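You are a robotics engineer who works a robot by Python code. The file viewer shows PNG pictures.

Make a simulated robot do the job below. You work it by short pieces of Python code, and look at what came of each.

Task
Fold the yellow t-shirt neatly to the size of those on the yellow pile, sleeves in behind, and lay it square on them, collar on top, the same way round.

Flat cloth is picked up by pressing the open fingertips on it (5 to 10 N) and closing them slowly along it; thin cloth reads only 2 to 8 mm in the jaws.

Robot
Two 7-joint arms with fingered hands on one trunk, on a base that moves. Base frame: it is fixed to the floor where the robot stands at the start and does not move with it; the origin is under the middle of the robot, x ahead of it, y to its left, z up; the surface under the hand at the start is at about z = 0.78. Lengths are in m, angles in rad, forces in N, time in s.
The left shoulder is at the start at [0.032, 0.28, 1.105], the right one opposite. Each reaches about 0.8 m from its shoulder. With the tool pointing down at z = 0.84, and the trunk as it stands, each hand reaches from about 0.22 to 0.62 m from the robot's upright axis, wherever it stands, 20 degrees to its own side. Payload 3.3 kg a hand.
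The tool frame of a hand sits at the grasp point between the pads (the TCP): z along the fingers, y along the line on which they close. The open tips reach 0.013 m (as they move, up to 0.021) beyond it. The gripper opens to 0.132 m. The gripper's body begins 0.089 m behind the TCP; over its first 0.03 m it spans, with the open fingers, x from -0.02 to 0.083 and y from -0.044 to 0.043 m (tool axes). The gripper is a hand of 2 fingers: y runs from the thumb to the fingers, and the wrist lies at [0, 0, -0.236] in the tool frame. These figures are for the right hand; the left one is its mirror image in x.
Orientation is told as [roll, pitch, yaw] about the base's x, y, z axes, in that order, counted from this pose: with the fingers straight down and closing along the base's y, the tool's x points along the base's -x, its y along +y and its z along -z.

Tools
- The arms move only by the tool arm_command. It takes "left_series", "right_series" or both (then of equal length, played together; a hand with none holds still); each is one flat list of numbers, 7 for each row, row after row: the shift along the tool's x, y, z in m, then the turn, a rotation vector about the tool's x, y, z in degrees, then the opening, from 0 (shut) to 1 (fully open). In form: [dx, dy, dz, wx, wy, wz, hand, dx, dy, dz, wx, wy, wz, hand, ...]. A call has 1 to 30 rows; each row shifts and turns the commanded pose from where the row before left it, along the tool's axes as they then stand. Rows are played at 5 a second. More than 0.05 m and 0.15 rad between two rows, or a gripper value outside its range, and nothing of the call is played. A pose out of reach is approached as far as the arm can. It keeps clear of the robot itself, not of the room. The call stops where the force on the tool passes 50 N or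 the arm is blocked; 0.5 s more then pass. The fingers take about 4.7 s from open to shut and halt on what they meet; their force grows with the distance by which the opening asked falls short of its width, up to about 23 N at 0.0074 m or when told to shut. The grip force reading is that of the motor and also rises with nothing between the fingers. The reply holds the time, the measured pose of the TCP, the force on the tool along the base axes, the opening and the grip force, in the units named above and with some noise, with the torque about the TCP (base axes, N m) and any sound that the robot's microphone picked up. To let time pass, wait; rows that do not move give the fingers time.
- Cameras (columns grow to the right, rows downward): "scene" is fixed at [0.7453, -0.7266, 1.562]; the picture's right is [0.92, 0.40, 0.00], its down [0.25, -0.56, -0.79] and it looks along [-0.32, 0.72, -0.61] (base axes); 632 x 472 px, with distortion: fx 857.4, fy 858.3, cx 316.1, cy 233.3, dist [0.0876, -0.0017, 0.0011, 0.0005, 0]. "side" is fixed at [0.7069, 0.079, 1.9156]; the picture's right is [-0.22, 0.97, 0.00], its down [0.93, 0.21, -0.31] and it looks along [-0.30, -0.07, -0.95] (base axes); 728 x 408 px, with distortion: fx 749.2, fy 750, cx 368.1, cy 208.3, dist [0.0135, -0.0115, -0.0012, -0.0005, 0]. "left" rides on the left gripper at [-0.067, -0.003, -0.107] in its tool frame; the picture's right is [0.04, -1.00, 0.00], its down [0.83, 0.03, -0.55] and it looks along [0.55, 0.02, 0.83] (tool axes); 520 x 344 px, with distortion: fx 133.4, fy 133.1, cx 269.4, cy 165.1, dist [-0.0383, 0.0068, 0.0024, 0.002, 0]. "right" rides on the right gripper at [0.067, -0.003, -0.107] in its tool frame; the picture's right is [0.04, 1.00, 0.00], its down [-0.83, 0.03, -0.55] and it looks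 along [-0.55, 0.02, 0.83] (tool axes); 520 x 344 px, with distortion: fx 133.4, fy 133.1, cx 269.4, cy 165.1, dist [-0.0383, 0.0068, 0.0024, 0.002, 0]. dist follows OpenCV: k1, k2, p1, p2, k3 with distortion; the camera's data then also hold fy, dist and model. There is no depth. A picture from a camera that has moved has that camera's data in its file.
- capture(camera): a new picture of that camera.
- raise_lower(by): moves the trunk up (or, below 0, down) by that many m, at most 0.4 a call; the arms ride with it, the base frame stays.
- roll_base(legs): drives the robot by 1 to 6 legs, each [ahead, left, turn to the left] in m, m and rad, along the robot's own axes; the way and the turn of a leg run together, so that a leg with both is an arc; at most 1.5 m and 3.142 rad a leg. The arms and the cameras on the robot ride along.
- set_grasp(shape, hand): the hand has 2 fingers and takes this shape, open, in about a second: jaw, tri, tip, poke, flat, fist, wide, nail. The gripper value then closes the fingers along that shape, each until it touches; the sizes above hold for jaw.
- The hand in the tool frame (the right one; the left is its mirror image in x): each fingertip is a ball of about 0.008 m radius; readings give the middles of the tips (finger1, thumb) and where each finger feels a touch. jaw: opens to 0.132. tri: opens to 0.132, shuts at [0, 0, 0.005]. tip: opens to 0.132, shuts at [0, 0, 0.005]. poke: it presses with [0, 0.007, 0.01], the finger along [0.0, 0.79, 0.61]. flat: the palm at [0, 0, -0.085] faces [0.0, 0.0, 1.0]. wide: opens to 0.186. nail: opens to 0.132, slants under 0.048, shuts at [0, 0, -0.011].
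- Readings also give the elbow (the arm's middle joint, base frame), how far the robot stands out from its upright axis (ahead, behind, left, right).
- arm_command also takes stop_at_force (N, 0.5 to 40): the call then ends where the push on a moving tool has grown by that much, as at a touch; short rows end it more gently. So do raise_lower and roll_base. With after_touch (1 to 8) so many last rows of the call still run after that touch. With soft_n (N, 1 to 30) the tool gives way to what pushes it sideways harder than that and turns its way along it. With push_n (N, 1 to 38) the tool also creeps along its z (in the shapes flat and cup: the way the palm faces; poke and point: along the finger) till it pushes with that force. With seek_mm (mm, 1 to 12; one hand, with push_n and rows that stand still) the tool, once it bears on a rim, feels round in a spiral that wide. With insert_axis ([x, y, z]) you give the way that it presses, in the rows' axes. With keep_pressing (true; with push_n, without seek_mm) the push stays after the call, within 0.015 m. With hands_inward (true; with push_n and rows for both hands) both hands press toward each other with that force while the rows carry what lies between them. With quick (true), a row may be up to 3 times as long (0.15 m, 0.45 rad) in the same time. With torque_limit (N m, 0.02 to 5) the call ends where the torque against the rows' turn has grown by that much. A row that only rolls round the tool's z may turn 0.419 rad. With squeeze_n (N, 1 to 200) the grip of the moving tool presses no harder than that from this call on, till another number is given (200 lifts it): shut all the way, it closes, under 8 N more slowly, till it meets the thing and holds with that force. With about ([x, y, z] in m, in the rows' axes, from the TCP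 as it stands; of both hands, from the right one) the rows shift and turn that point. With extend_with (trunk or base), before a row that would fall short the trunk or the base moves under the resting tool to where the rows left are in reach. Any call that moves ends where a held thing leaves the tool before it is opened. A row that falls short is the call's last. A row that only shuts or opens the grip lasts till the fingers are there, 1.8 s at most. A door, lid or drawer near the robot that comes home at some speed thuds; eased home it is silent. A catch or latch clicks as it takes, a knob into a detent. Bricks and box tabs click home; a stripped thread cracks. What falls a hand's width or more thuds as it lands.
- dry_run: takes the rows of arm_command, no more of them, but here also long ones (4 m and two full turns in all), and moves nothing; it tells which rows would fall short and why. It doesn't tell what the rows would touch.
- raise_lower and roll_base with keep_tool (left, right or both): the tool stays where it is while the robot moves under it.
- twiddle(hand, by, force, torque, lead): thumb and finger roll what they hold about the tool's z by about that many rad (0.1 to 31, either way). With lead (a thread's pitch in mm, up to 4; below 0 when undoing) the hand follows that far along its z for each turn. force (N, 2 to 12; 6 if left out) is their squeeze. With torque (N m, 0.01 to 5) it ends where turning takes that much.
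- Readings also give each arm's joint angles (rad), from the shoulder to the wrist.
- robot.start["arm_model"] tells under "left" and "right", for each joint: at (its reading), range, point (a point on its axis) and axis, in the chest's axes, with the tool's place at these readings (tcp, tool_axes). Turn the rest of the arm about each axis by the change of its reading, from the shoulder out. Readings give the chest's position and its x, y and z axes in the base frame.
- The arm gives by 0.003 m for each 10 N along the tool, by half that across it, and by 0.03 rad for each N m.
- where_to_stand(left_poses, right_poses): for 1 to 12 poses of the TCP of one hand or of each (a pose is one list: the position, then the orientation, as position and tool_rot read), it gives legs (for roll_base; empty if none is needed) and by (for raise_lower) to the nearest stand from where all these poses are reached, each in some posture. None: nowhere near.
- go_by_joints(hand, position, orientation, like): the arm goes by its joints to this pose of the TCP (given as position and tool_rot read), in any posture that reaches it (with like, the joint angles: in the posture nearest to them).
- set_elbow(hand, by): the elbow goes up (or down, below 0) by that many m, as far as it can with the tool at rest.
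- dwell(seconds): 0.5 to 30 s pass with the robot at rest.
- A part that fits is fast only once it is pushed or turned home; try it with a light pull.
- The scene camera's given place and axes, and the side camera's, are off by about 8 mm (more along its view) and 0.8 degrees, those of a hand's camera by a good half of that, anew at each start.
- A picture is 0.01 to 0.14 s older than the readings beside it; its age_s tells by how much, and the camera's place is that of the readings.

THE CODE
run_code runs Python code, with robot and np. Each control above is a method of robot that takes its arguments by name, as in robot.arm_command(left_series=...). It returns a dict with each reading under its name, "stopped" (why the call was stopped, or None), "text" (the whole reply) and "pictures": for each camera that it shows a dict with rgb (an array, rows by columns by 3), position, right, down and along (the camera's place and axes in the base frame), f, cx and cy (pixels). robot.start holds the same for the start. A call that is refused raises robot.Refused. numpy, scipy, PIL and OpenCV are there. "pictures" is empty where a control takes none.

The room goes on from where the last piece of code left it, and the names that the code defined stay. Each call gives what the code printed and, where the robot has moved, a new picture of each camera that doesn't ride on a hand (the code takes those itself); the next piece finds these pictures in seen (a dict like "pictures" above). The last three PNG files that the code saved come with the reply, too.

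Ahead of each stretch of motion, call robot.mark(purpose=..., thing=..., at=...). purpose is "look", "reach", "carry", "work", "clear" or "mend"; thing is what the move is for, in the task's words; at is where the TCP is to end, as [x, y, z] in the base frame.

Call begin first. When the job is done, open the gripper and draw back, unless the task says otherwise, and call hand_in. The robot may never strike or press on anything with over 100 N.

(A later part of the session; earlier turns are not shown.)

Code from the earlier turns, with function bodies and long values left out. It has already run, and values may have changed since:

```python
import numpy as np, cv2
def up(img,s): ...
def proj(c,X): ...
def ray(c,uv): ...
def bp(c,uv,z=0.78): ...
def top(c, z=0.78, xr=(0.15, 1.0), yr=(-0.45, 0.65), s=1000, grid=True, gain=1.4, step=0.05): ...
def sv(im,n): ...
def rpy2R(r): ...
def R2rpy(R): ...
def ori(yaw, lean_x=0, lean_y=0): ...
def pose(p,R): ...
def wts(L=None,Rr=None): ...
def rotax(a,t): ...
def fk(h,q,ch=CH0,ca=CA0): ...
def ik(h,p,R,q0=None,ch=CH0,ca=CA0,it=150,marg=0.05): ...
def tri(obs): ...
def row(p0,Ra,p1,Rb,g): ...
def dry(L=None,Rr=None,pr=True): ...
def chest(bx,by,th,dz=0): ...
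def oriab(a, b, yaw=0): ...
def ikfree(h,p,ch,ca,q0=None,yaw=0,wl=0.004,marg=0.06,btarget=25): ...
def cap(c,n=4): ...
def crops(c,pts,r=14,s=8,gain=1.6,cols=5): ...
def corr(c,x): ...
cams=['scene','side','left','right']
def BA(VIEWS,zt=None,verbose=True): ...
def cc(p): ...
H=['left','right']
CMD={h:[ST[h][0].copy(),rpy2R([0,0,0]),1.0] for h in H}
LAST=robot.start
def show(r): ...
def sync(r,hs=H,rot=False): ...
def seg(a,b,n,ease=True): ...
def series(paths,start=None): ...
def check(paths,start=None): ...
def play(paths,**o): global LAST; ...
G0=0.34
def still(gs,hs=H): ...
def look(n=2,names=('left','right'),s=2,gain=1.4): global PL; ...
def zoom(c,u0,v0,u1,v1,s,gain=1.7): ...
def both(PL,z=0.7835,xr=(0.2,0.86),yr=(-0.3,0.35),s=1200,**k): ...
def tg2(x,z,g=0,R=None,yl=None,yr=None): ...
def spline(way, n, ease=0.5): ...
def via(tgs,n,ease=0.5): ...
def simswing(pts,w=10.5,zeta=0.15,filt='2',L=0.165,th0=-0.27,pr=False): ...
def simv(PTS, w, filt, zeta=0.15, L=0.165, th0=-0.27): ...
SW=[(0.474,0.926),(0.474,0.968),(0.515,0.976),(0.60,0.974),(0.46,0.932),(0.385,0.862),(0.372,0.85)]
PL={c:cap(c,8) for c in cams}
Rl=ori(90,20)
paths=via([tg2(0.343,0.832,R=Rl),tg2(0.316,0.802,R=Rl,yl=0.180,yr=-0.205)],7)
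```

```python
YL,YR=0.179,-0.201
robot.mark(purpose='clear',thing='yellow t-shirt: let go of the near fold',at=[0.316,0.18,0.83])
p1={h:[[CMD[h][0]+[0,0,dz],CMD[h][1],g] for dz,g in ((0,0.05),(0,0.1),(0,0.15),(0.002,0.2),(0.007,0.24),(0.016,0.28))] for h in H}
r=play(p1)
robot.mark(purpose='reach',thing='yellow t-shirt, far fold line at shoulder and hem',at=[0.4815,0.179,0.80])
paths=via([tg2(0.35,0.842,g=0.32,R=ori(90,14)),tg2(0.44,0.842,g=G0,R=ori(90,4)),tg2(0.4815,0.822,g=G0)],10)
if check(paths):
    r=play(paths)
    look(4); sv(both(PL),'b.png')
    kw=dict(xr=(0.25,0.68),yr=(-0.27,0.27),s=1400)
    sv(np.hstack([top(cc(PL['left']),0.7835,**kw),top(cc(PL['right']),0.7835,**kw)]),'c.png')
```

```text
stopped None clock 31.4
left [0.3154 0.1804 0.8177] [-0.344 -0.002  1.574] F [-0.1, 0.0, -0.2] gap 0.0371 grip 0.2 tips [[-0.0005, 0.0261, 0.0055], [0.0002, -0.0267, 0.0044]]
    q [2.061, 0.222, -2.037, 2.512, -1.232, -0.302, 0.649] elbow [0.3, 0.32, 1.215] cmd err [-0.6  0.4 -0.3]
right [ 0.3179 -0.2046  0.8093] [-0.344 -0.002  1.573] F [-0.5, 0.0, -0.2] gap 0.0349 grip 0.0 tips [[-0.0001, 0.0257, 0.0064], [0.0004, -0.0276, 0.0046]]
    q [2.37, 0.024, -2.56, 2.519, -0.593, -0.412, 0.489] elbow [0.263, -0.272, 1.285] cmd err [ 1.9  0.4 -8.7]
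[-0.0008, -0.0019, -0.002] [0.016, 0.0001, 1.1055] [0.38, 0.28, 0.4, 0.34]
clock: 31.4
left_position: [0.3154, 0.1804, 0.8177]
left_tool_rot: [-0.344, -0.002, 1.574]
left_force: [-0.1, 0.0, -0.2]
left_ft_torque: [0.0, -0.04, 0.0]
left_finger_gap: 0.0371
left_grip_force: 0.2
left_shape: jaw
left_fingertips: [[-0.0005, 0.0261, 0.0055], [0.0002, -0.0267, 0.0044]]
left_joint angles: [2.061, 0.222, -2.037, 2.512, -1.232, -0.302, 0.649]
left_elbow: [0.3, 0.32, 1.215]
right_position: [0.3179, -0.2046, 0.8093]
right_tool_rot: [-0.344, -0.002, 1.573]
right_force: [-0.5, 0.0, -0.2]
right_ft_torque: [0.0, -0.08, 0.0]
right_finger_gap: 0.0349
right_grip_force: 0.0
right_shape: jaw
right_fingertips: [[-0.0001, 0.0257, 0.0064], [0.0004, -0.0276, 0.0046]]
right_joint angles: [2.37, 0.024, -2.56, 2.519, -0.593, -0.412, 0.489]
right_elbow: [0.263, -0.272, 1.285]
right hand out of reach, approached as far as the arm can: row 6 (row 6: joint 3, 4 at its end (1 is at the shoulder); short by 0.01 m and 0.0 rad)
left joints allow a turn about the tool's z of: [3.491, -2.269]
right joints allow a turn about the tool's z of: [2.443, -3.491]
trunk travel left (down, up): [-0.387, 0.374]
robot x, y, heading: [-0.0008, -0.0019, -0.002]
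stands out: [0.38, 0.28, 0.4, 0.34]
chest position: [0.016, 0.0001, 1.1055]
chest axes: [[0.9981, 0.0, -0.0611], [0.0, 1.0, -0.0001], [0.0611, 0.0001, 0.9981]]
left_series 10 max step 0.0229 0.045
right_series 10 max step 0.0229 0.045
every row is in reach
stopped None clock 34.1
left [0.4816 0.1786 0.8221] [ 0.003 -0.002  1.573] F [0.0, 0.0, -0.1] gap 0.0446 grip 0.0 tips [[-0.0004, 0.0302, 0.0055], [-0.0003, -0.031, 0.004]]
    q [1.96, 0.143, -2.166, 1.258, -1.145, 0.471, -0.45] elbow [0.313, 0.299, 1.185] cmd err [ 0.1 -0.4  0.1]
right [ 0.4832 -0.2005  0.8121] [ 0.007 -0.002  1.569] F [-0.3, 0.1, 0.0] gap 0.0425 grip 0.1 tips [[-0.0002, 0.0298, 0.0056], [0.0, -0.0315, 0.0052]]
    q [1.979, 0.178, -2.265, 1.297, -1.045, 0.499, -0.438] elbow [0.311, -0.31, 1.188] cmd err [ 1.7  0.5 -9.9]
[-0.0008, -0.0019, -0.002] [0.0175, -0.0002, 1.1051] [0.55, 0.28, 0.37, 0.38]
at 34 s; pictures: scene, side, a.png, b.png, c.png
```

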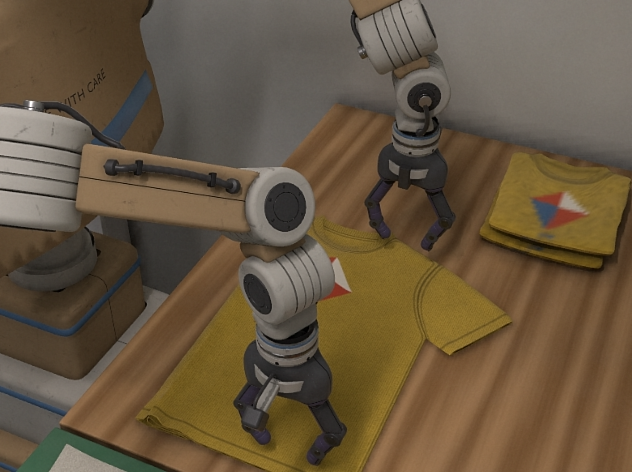

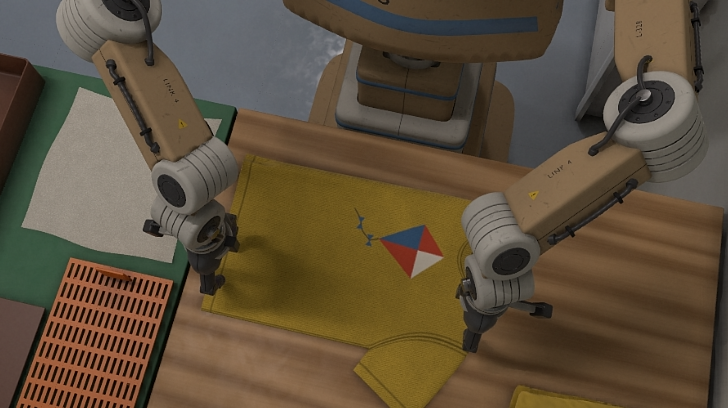

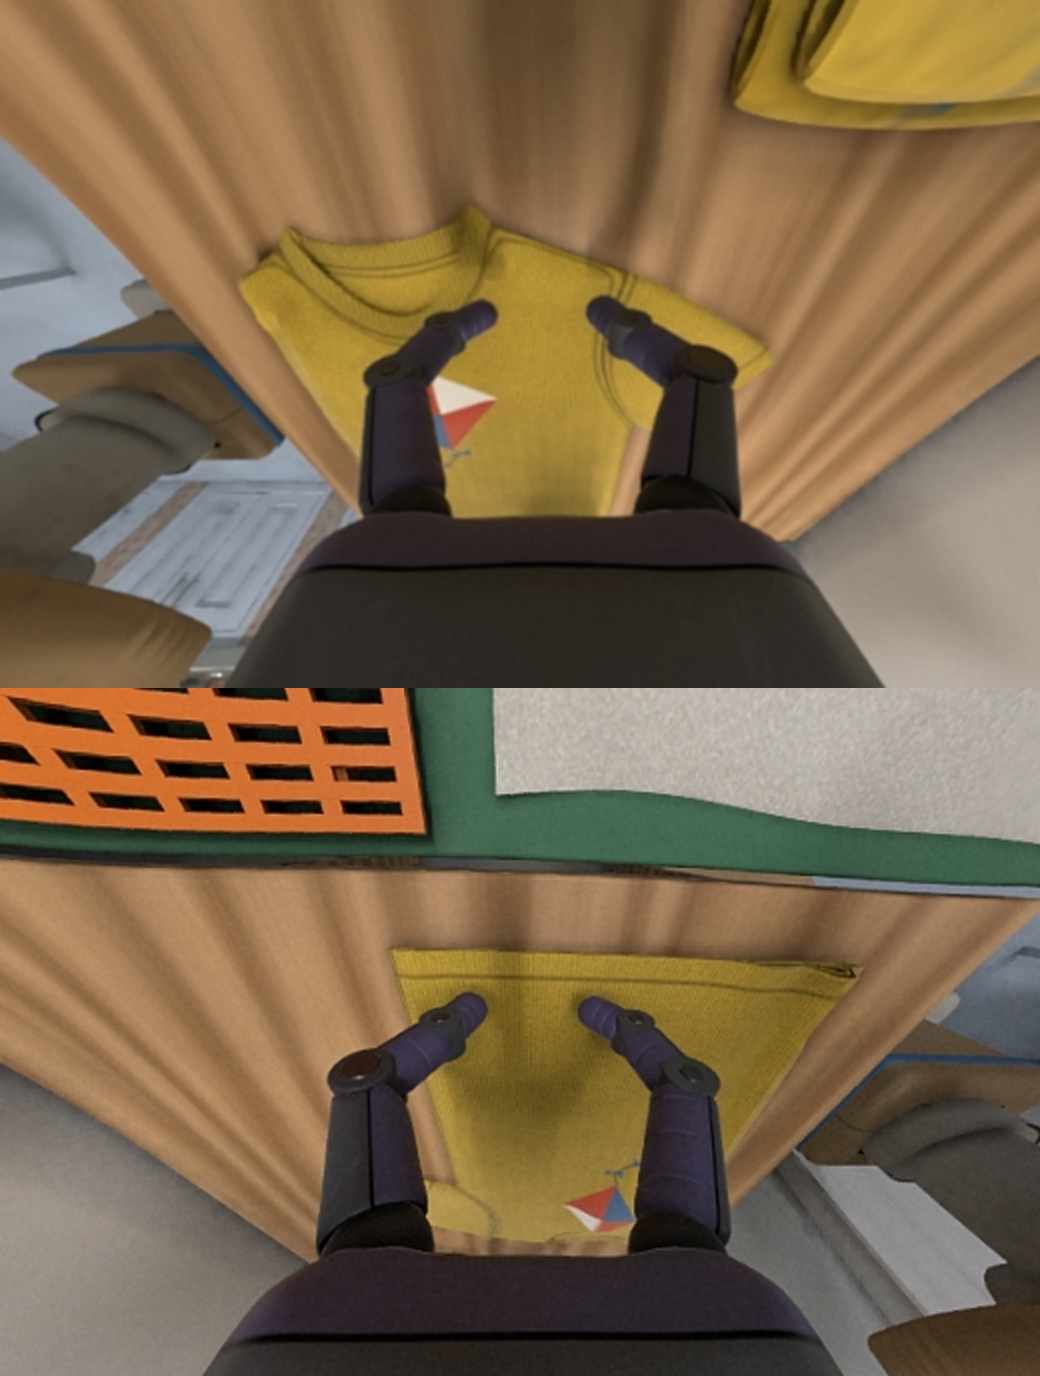

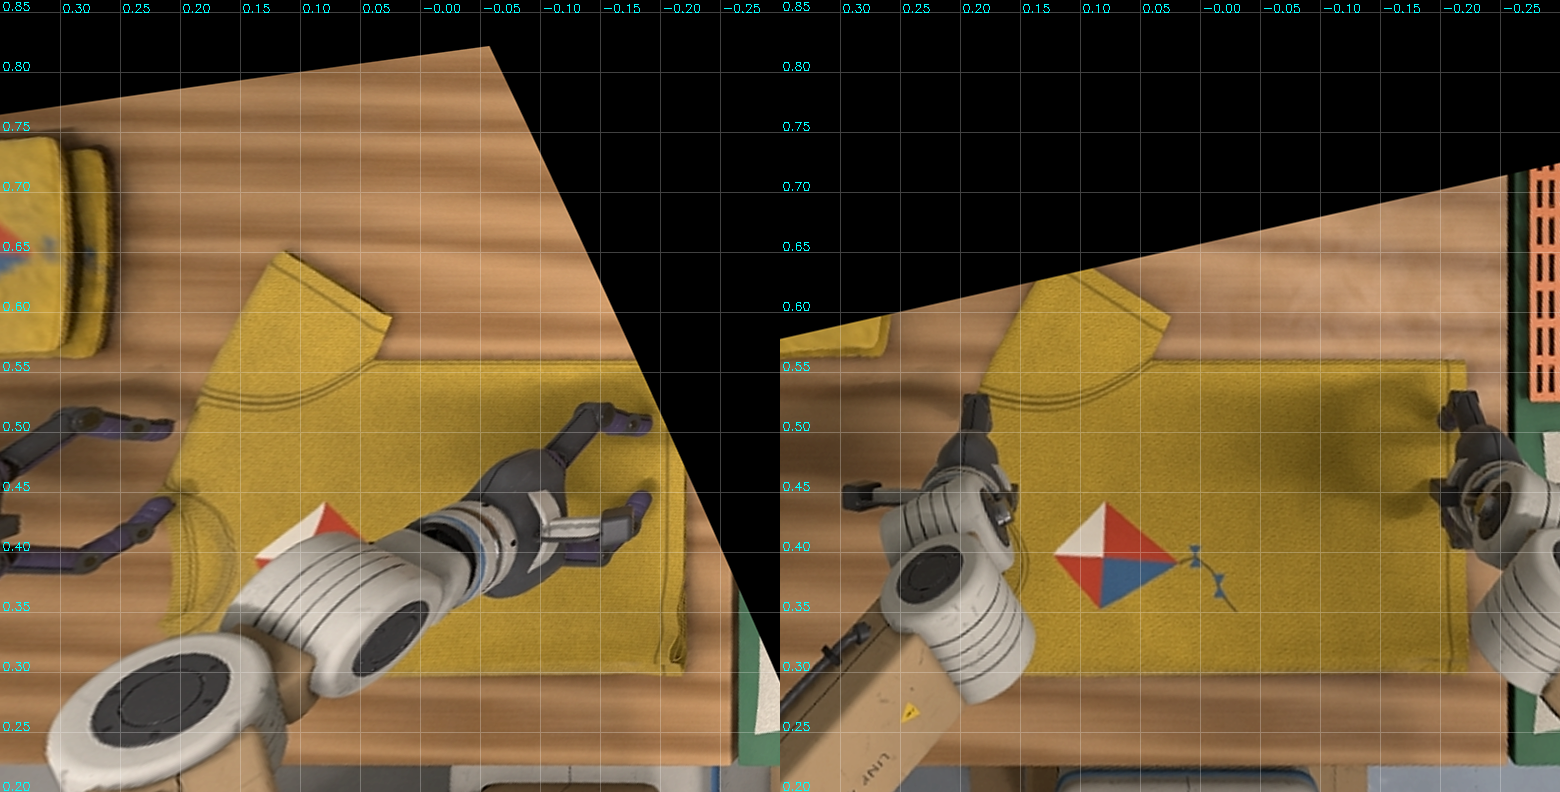

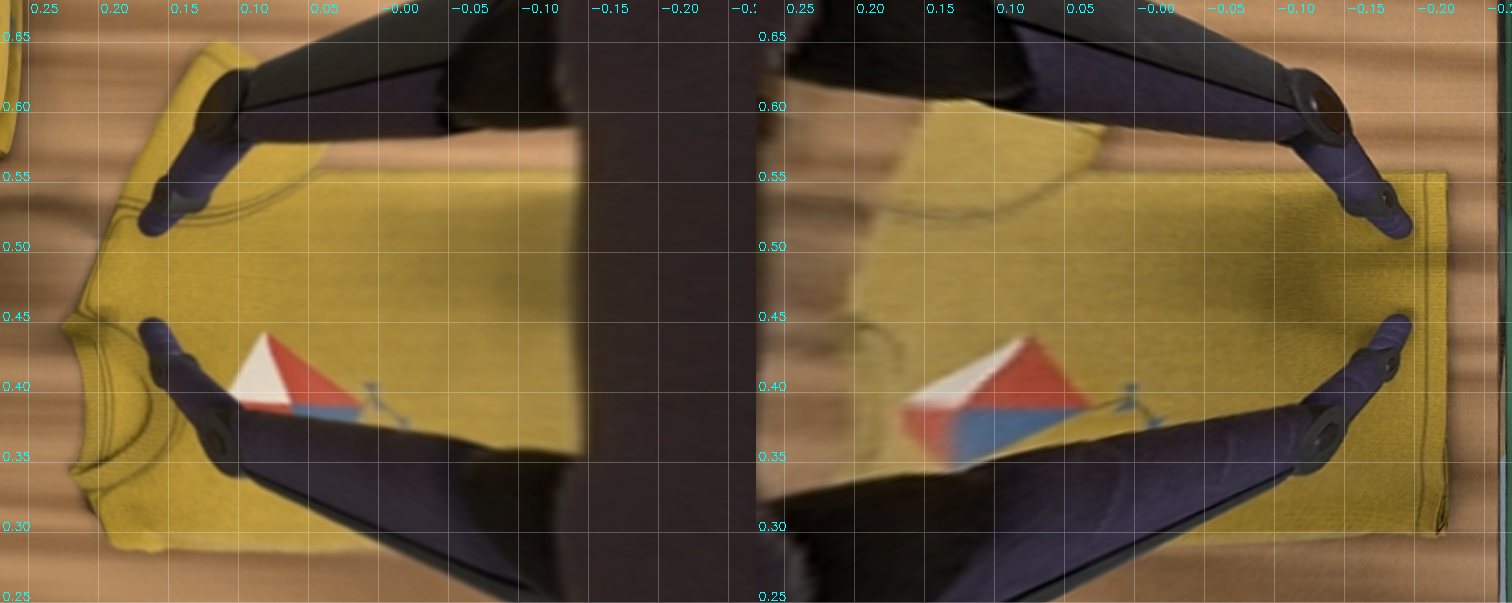

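```python
sync(LAST)
PL={c:cap(c,8) for c in cams}
S_,D_,L_,R_=[cc(PL[c]) for c in cams]
sv(np.hstack([zoom(PL['left'],110,90,290,250,4,2.0),zoom(PL['right'],250,220,330,280,8,2.0).repeat(1,0).copy() if False else cv2.resize(zoom(PL['right'],250,220,330,284,10,2.0),(800,640))]),'a.png')
sv(zoom(PL['side'],330,170,480,320,6,1.7),'b.png')
```

```text
at 34 s; pictures: a.png, b.png
```

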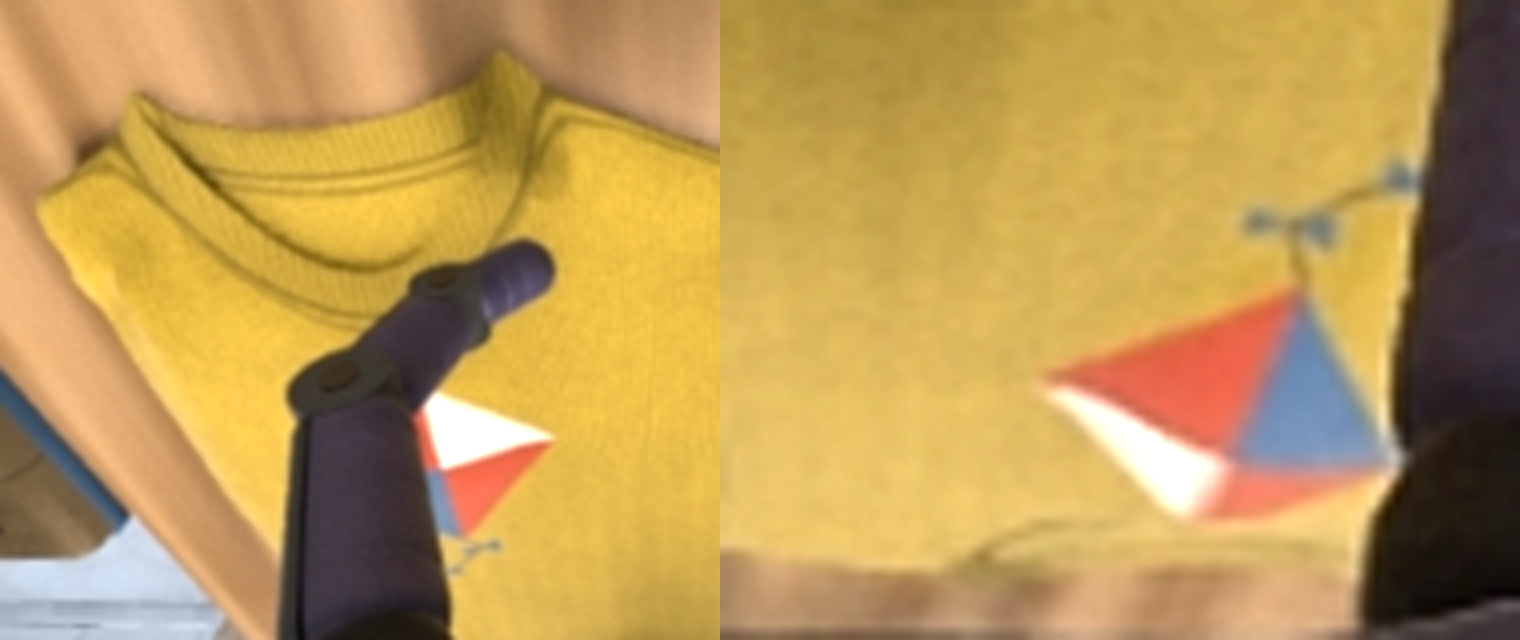

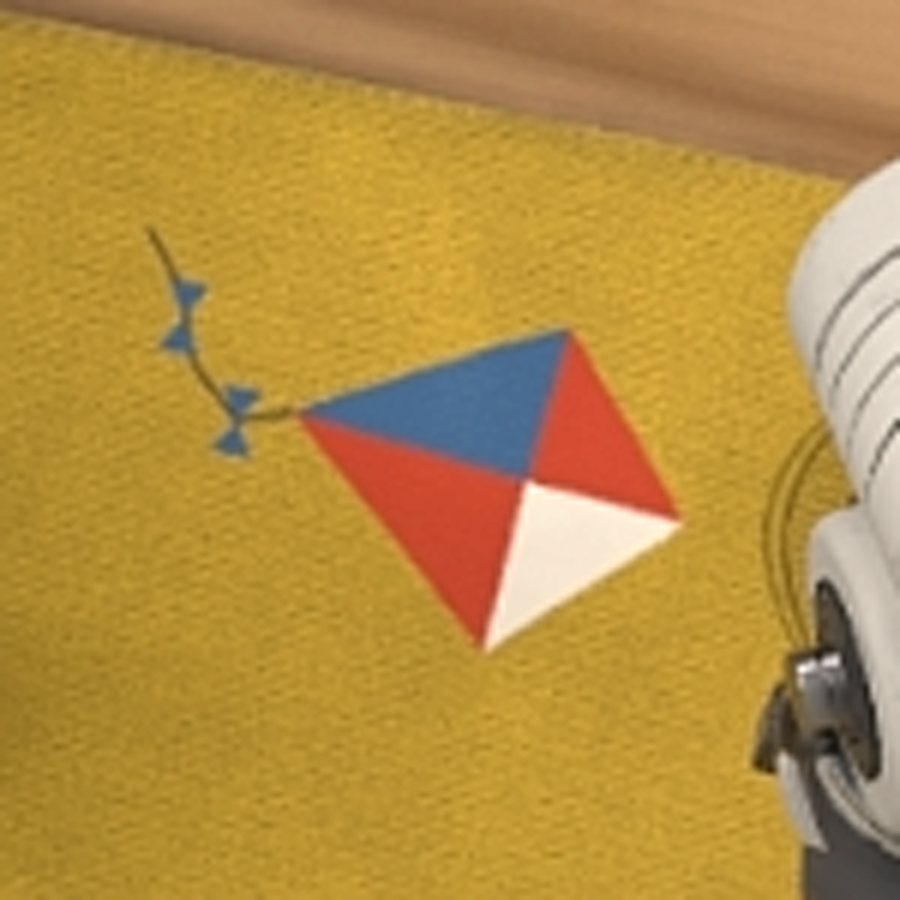

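```python
sd=lambda u,v:(330+u/6-.42,170+v/6-.42); rt=lambda u,v:(250+(u-720)/10-.45,220+v/10-.45); lf=lambda u,v:(110+u/4-.38,90+v/4-.38)
for n,ob in dict(kc=[(D_,sd(527,480)),(R_,rt(1228,462)),(L_,lf(442,470))],kr=[(D_,sd(484,655)),(R_,rt(1030,380)),(L_,lf(557,438))],kb=[(D_,sd(295,411)),(R_,rt(1303,283)),(L_,lf(463,542))],kl=[(D_,sd(570,327)),(R_,rt(1402,467))],kt=[(D_,sd(684,521)),(R_,rt(1190,522))],bow1=[(D_,sd(237,418)),(R_,rt(1292,224))],bow2=[(D_,sd(184,318)),(R_,rt(1402,182))]).items():
    X,e=tri(ob); print(n,X.round(4),e)
import shutil,importlib.util
print(shutil.which('gcc'),importlib.util.find_spec('numba'))
```

```text
kc [0.4001 0.0805 0.7985] [array([-0.4,  0.1]), array([-0.3, -0. ]), array([-0.7, -0.1])]
kr [0.4434 0.0795 0.7821] [array([-0.2,  0.2]), array([-0.2,  0. ]), array([-0.5, -0.1])]
kb [0.3925 0.018  0.7889] [array([-0.5,  0. ]), array([0. , 0.4]), array([-0.1, -0.5])]
kl [0.358  0.0838 0.799 ] [array([0. , 0.3]), array([0.3, 0. ])]
kt [0.4012 0.1223 0.7971] [array([ 0., -0.]), array([ 0., -0.])]
bow1 [0.3959 0.0042 0.7829] [array([0. , 0.1]), array([0.1, 0. ])]
bow2 [ 0.3756 -0.0145  0.7847] [array([0.1, 1.7]), array([1.5, 0.2])]
None None
at 34 s; pictures: none, as the robot has not moved
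```

```python
YL,YR=0.179,-0.202
robot.mark(purpose='reach',thing='yellow t-shirt, far fold line at shoulder and hem',at=[0.476,0.179,0.795])
tg=tg2(0.477,0.797,g=G0)
r=play({h:seg(CMD[h],tg[h],4) for h in H})
def pinch(shift,hs=H,G=G0,n=12,push=7):
    paths={}
    for h in hs:
        p,R,_=CMD[h]; W=[[p.copy(),R,G]]*3
        for t in np.linspace(0,1,n+1)[1:]: W.append([p+np.array(shift[h])*t,R,G*(1-t)])
        W+=[W[-1]]*2; paths[h]=W
    r=play(paths,push_n=push); sync(r,hs); return r
r=pinch({h:[-0.02,0,0] for h in H})
look(4); sv(both(PL),'b.png')
sv(np.hstack([zoom(PL['left'],220,95,330,215,6),zoom(PL['right'],220,115,330,235,6)]),'c.png')
```

```text
stopped None clock 35.2
left [0.477  0.1795 0.7961] [ 0.003 -0.002  1.574] F [0.6, 0.2, 0.6] gap 0.0446 grip 0.0 tips [[-0.0004, 0.0302, 0.0055], [-0.0003, -0.031, 0.004]]
    q [1.906, 0.157, -2.166, 1.281, -1.114, 0.412, -0.429] elbow [0.317, 0.302, 1.169] cmd err [ 0.   0.5 -0.9]
right [ 0.4767 -0.2018  0.7969] [ 0.007 -0.002  1.569] F [-0.3, 0.0, 0.2] gap 0.0425 grip 0.0 tips [[-0.0002, 0.0298, 0.0056], [0.0, -0.0315, 0.0052]]
    q [1.953, 0.197, -2.258, 1.337, -1.028, 0.45, -0.417] elbow [0.313, -0.316, 1.18] cmd err [-0.3  0.2 -0.1]
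[-0.0008, -0.0019, -0.002] [0.0177, -0.0002, 1.105] [0.55, 0.28, 0.38, 0.39]
stopped None clock 39.0
left [0.4574 0.1795 0.793 ] [-0.004 -0.002  1.574] F [1.4, -1.0, 5.8] gap 0.013 grip 22.7 tips [[-0.0005, 0.0062, 0.0023], [-0.0002, -0.011, 0.0018]]
    q [1.909, 0.211, -2.128, 1.419, -1.115, 0.337, -0.358] elbow [0.315, 0.318, 1.171] cmd err [ 0.4  0.5 -4. ]
right [ 0.4575 -0.2019  0.7917] [ 0.002 -0.002  1.567] F [1.7, 0.1, 8.3] gap 0.013 grip 23.4 tips [[0.0002, 0.0063, 0.0017], [0.0003, -0.0094, 0.0013]]
    q [1.955, 0.25, -2.225, 1.464, -1.03, 0.37, -0.354] elbow [0.31, -0.33, 1.181] cmd err [ 0.5  0.1 -5.3]
[-0.0008, -0.0019, -0.002] [0.0168, -0.0001, 1.1052] [0.52, 0.28, 0.39, 0.4]
at 39 s; pictures: scene, side, a.png, b.png, c.png
```

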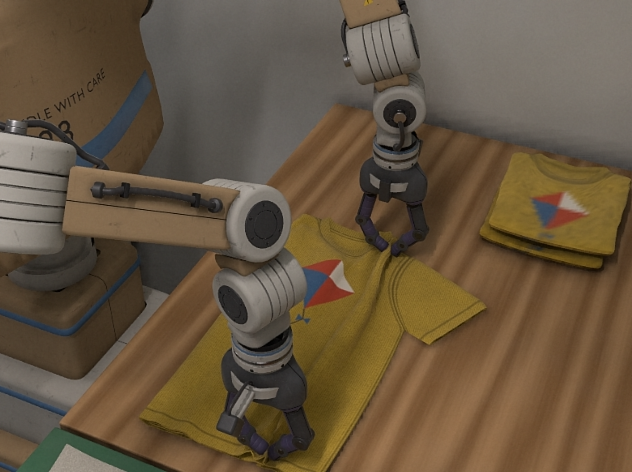

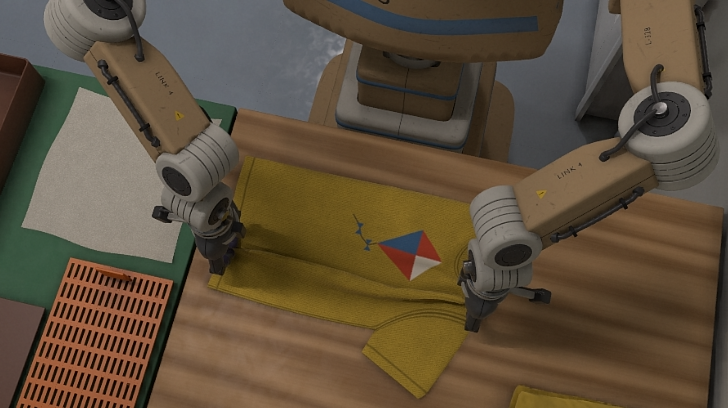

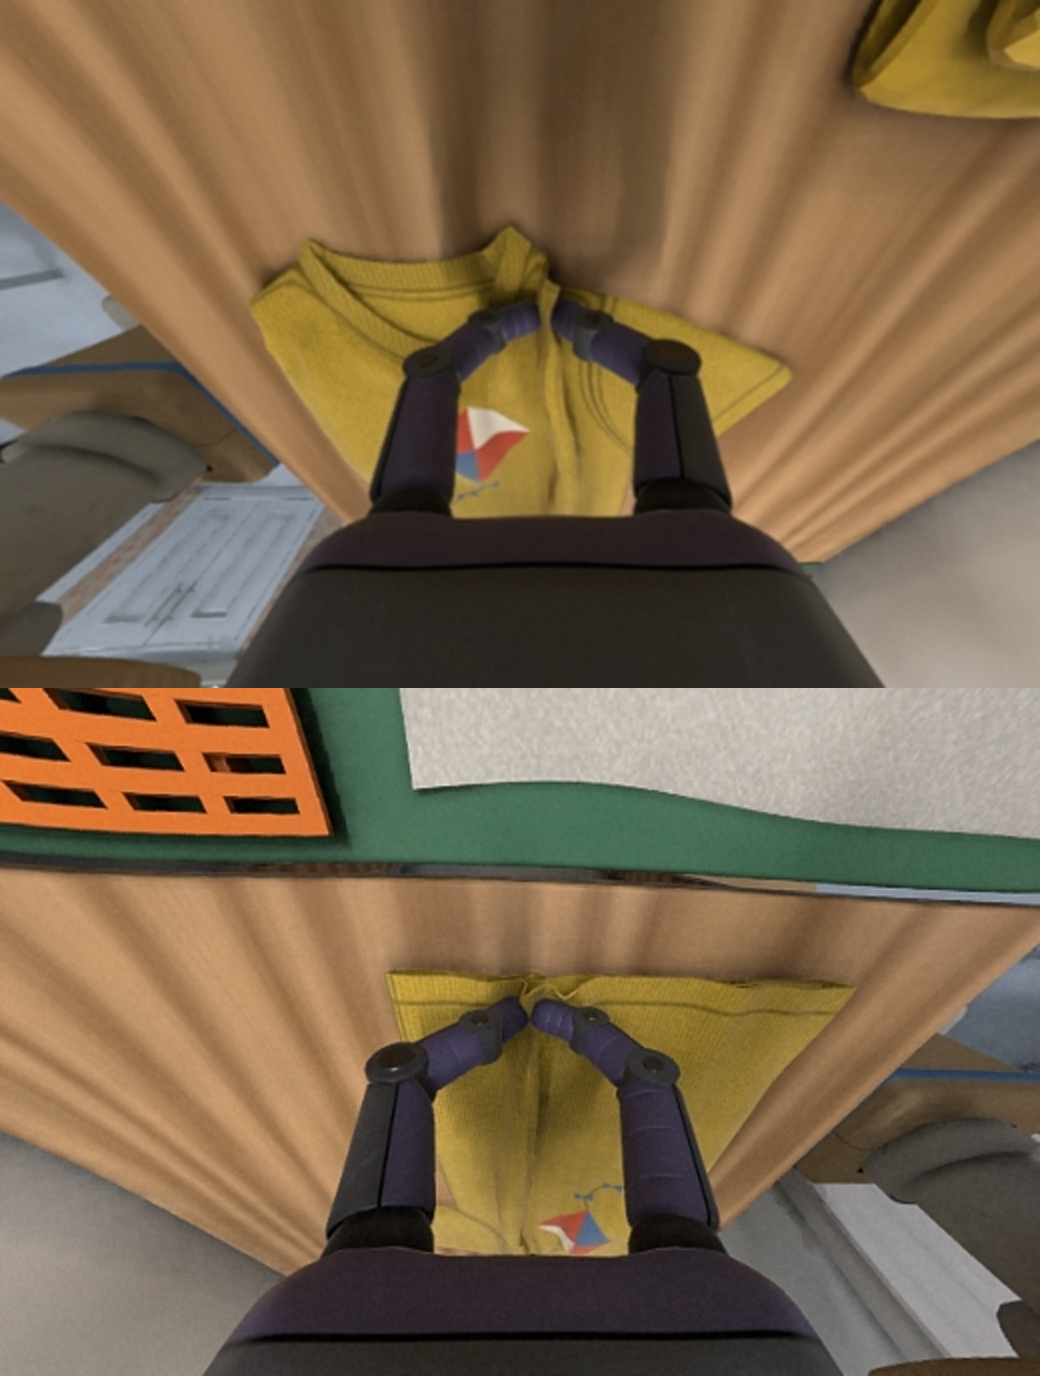

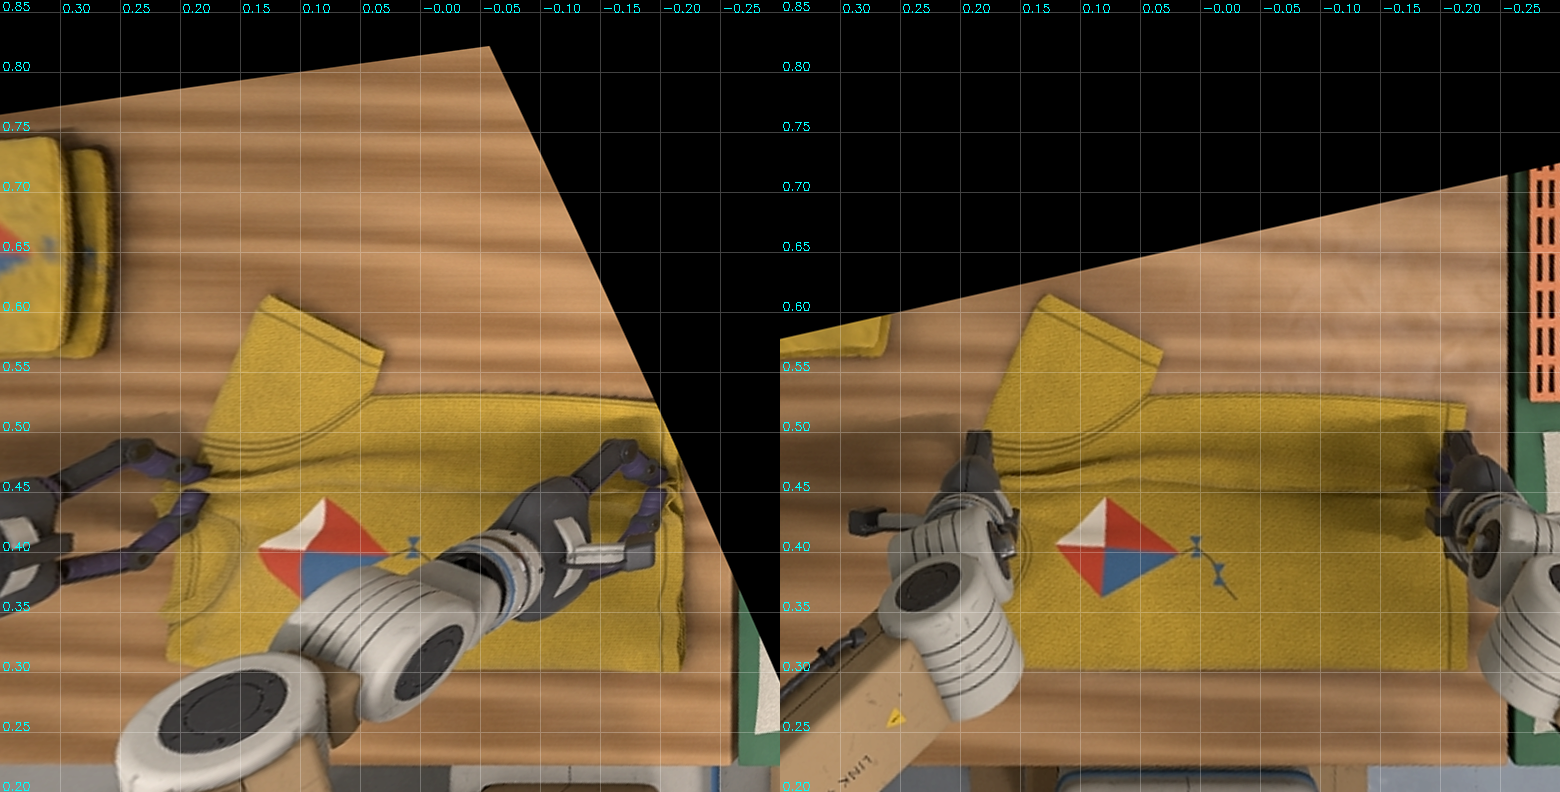

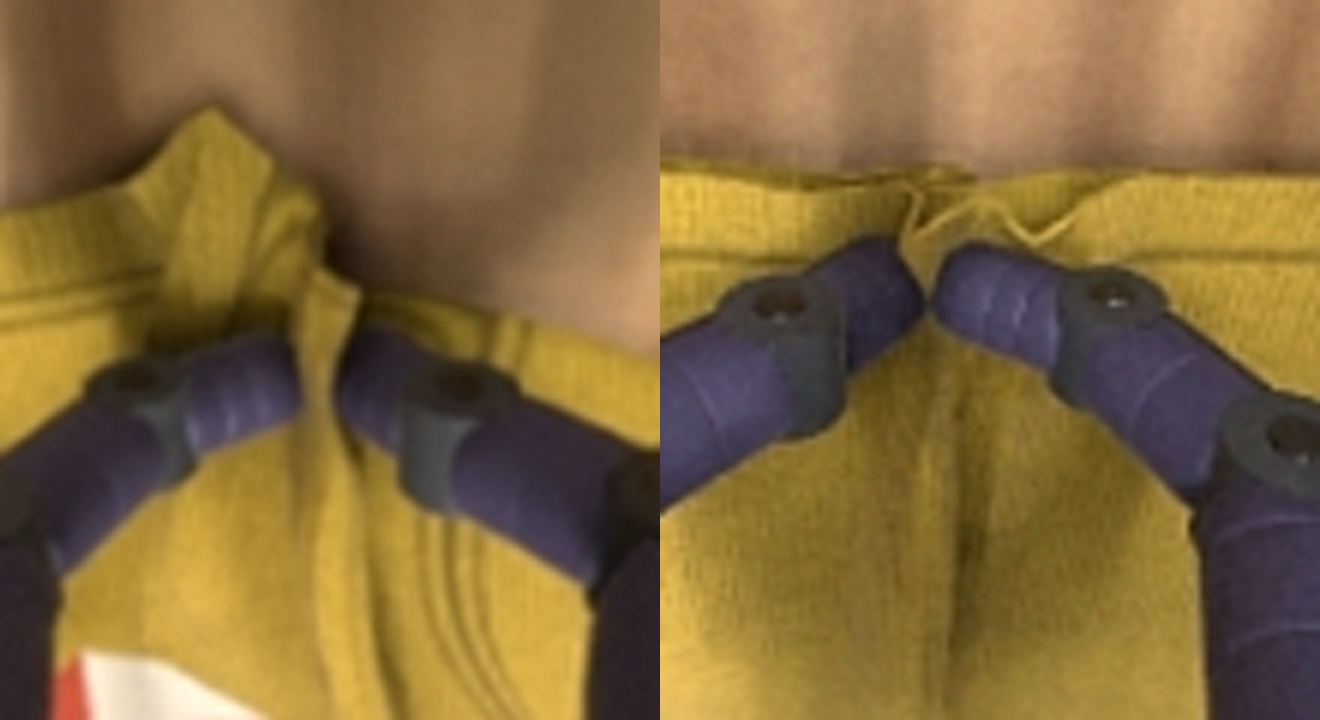

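```python
robot.mark(purpose='work',thing='yellow t-shirt: fold the far side and sleeve under',at=[0.30,0.181,0.95])
tg=tg2(0.405,0.868,yl=0.181,yr=-0.204,R=ori(90,-5))
r=play({h:seg(CMD[h],tg[h],7) for h in H})
look(4)
sv(zoom(PL['scene'],120,150,480,472,3),'b.png')
sv(np.hstack([zoom(PL['left'],220,95,330,215,6),zoom(PL['right'],220,105,330,225,6)]),'c.png')
```

```text
stopped None clock 41.0
left [0.4033 0.1808 0.8657] [0.087 0.002 1.574] F [0.1, -0.3, -0.4] gap 0.0112 grip 23.4 tips [[0.0002, 0.0081, 0.0019], [0.0004, -0.0108, 0.0034]]
    q [2.072, 0.297, -2.009, 1.637, -1.265, 0.482, -0.264] elbow [0.296, 0.341, 1.217] cmd err [-1.7 -0.2 -2.3]
right [ 0.4041 -0.2043  0.8658] [ 0.089 -0.002  1.569] F [-0.2, -0.2, 0.1] gap 0.0115 grip 23.2 tips [[0.0002, 0.0063, 0.0017], [0.0002, -0.0091, 0.002]]
    q [2.136, 0.335, -2.122, 1.679, -1.176, 0.517, -0.278] elbow [0.287, -0.353, 1.229] cmd err [-0.9 -0.3 -2.2]
[-0.0008, -0.0019, -0.002] [0.017, -0.0001, 1.1051] [0.47, 0.28, 0.41, 0.42]
at 41 s; pictures: scene, side, a.png, b.png, c.png
```

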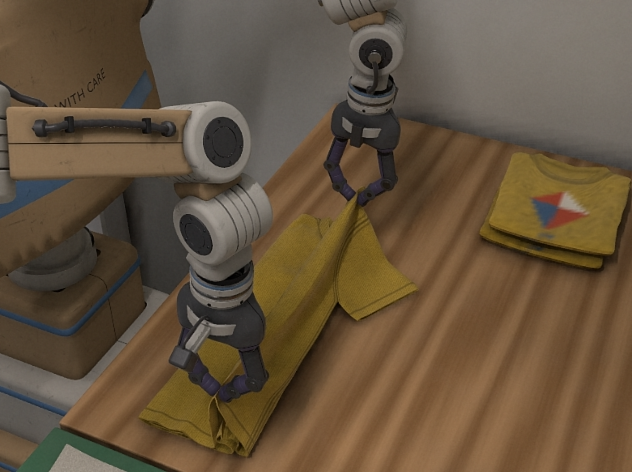

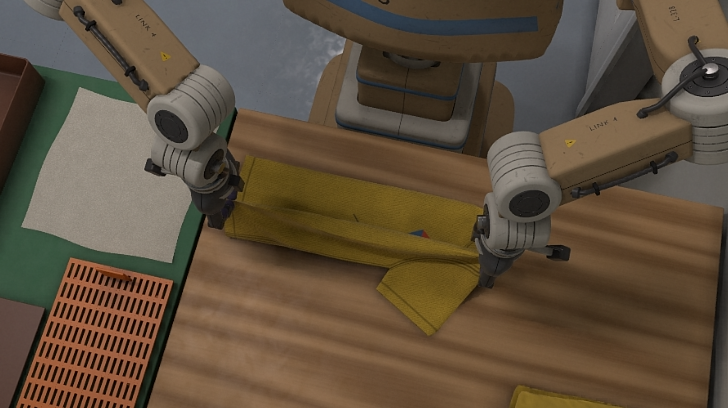

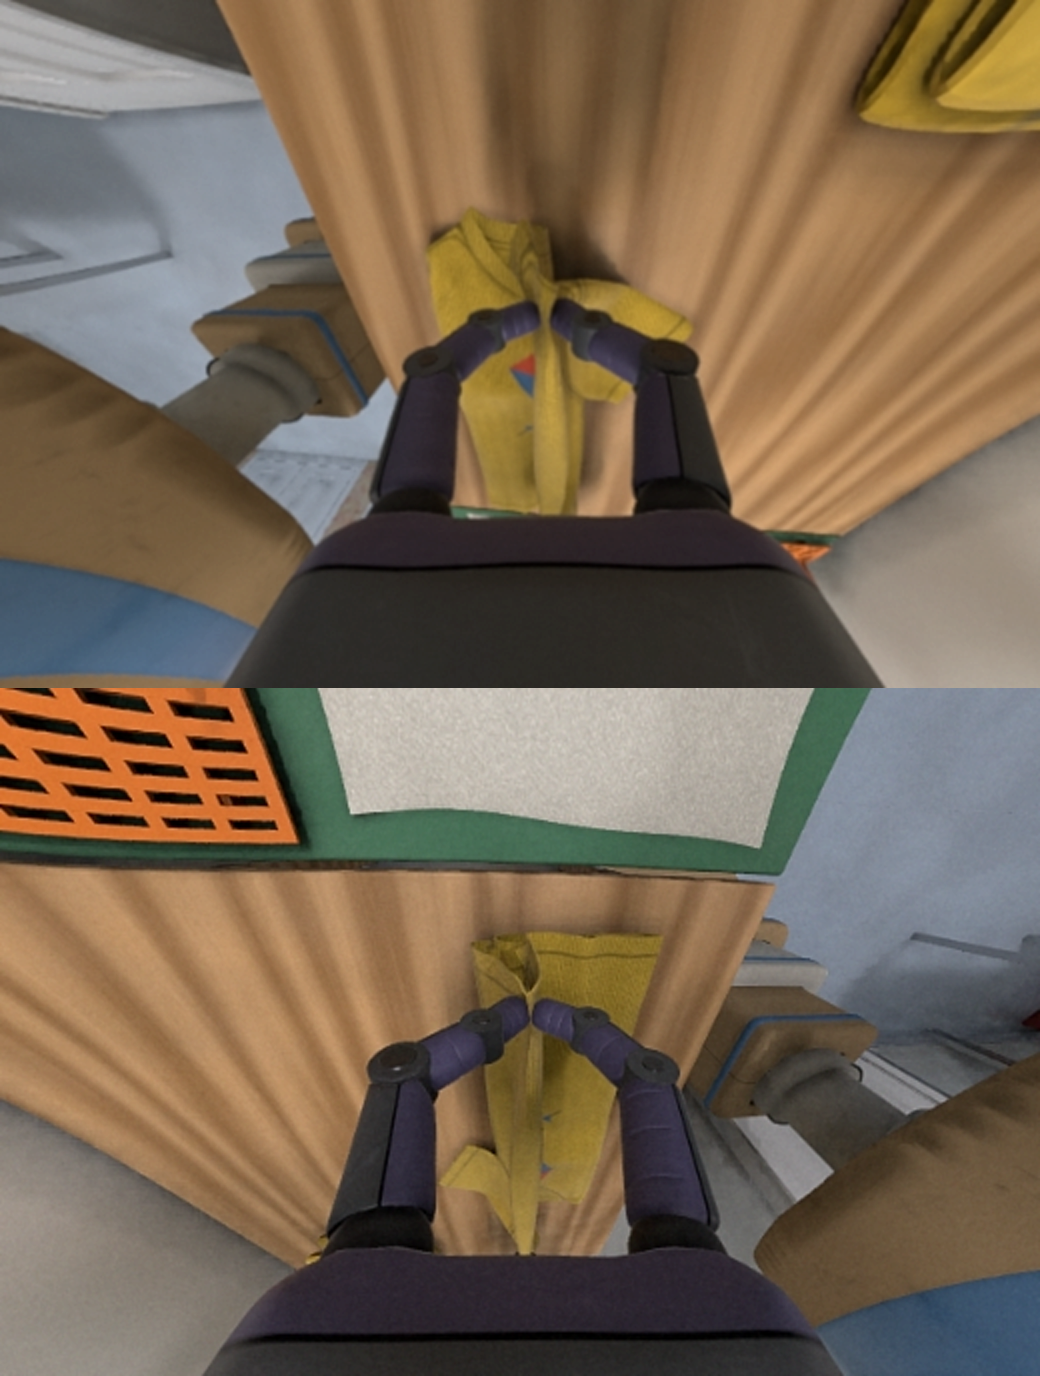

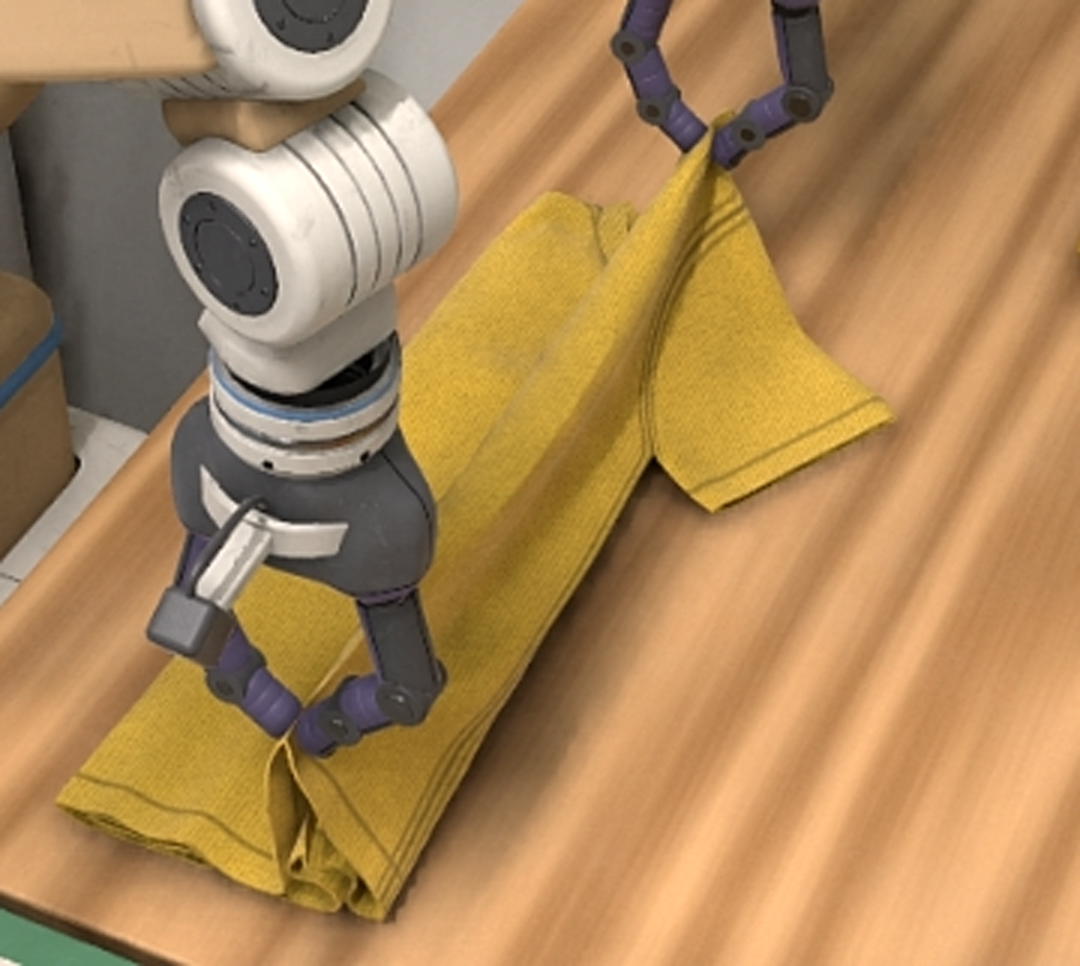

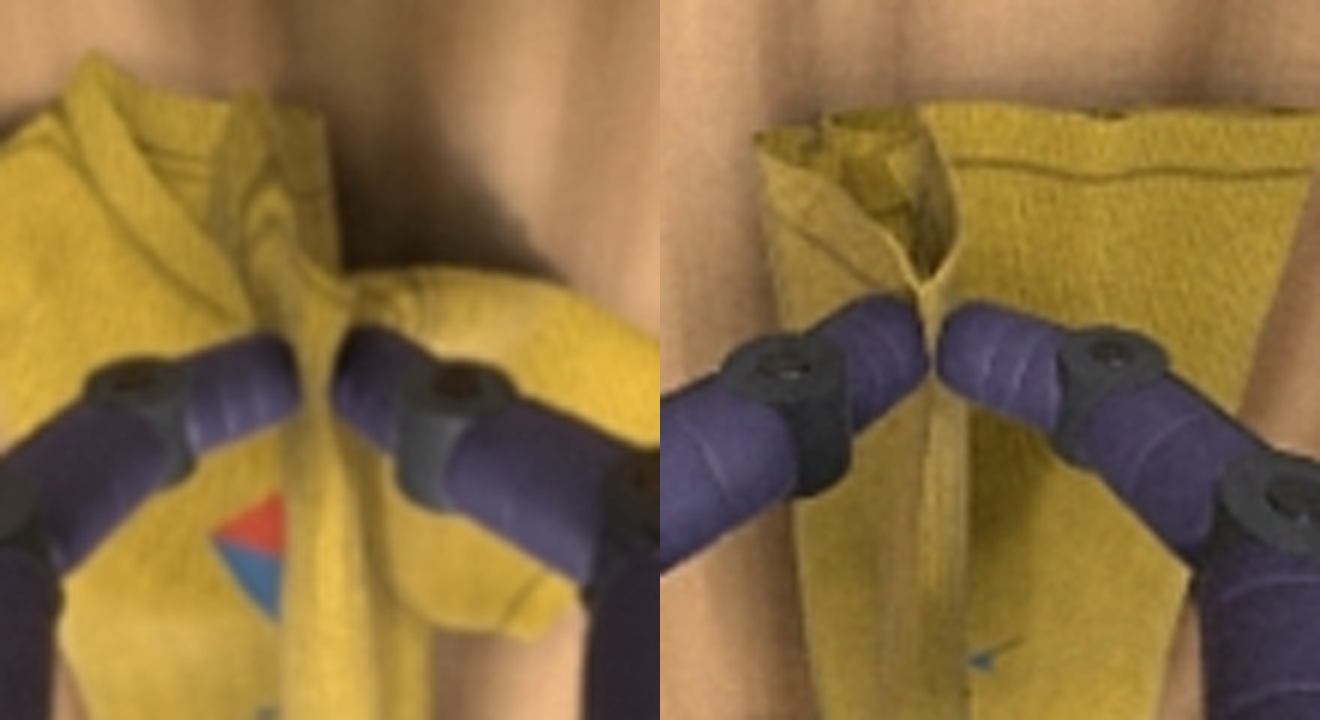

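```python
sync(LAST)
robot.mark(purpose='mend',thing='yellow t-shirt: hem pinch missed the back layer, lay it back and grip anew',at=[0.477,-0.202,0.80])
G1=0.48
tg=tg2(0.468,0.799)
paths={h:seg(CMD[h],tg[h],7) for h in H}
pr=tg['right'][0]
paths['right']+=[[pr+[dx,0,dz],ori(90),g] for dx,dz,g in ((0.001,0,0.05),(0.003,0,0.1),(0.005,0.001,0.16),(0.007,0.004,0.22),(0.009,0.008,0.28),(0.009,0.012,0.34),(0.009,0.014,0.41),(0.009,0.014,G1))]
paths['left']+=[paths['left'][-1]]*8
r=play(paths)
look(4); sv(both(PL),'b.png')
sv(np.hstack([zoom(PL['scene'],220,360,400,472,5),zoom(PL['right'],190,115,350,227,5)]),'c.png')
```

```text
stopped None clock 44.8
left [0.4687 0.1791 0.7987] [ 0.002 -0.004  1.571] F [-0.5, 0.0, 0.4] gap 0.0108 grip 23.2 tips [[0.0002, 0.0081, 0.0019], [0.0004, -0.0108, 0.0034]]
    q [1.906, 0.185, -2.124, 1.337, -1.141, 0.374, -0.414] elbow [0.316, 0.31, 1.17] cmd err [ 0.7  0.1 -0.3]
right [ 0.4768 -0.202   0.8124] [0.007 0.002 1.571] F [-0.2, -0.1, -0.1] gap 0.0623 grip 0.0 tips [[0.0001, 0.0382, 0.0057], [-0.0005, -0.0406, 0.006]]
    q [1.974, 0.206, -2.224, 1.335, -1.08, 0.461, -0.438] elbow [0.31, -0.318, 1.187] cmd err [-0.2  0.  -0.6]
[-0.0008, -0.0019, -0.002] [0.0175, -0.0001, 1.1051] [0.55, 0.28, 0.38, 0.39]
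at 45 s; pictures: scene, side, a.png, b.png, c.png
```

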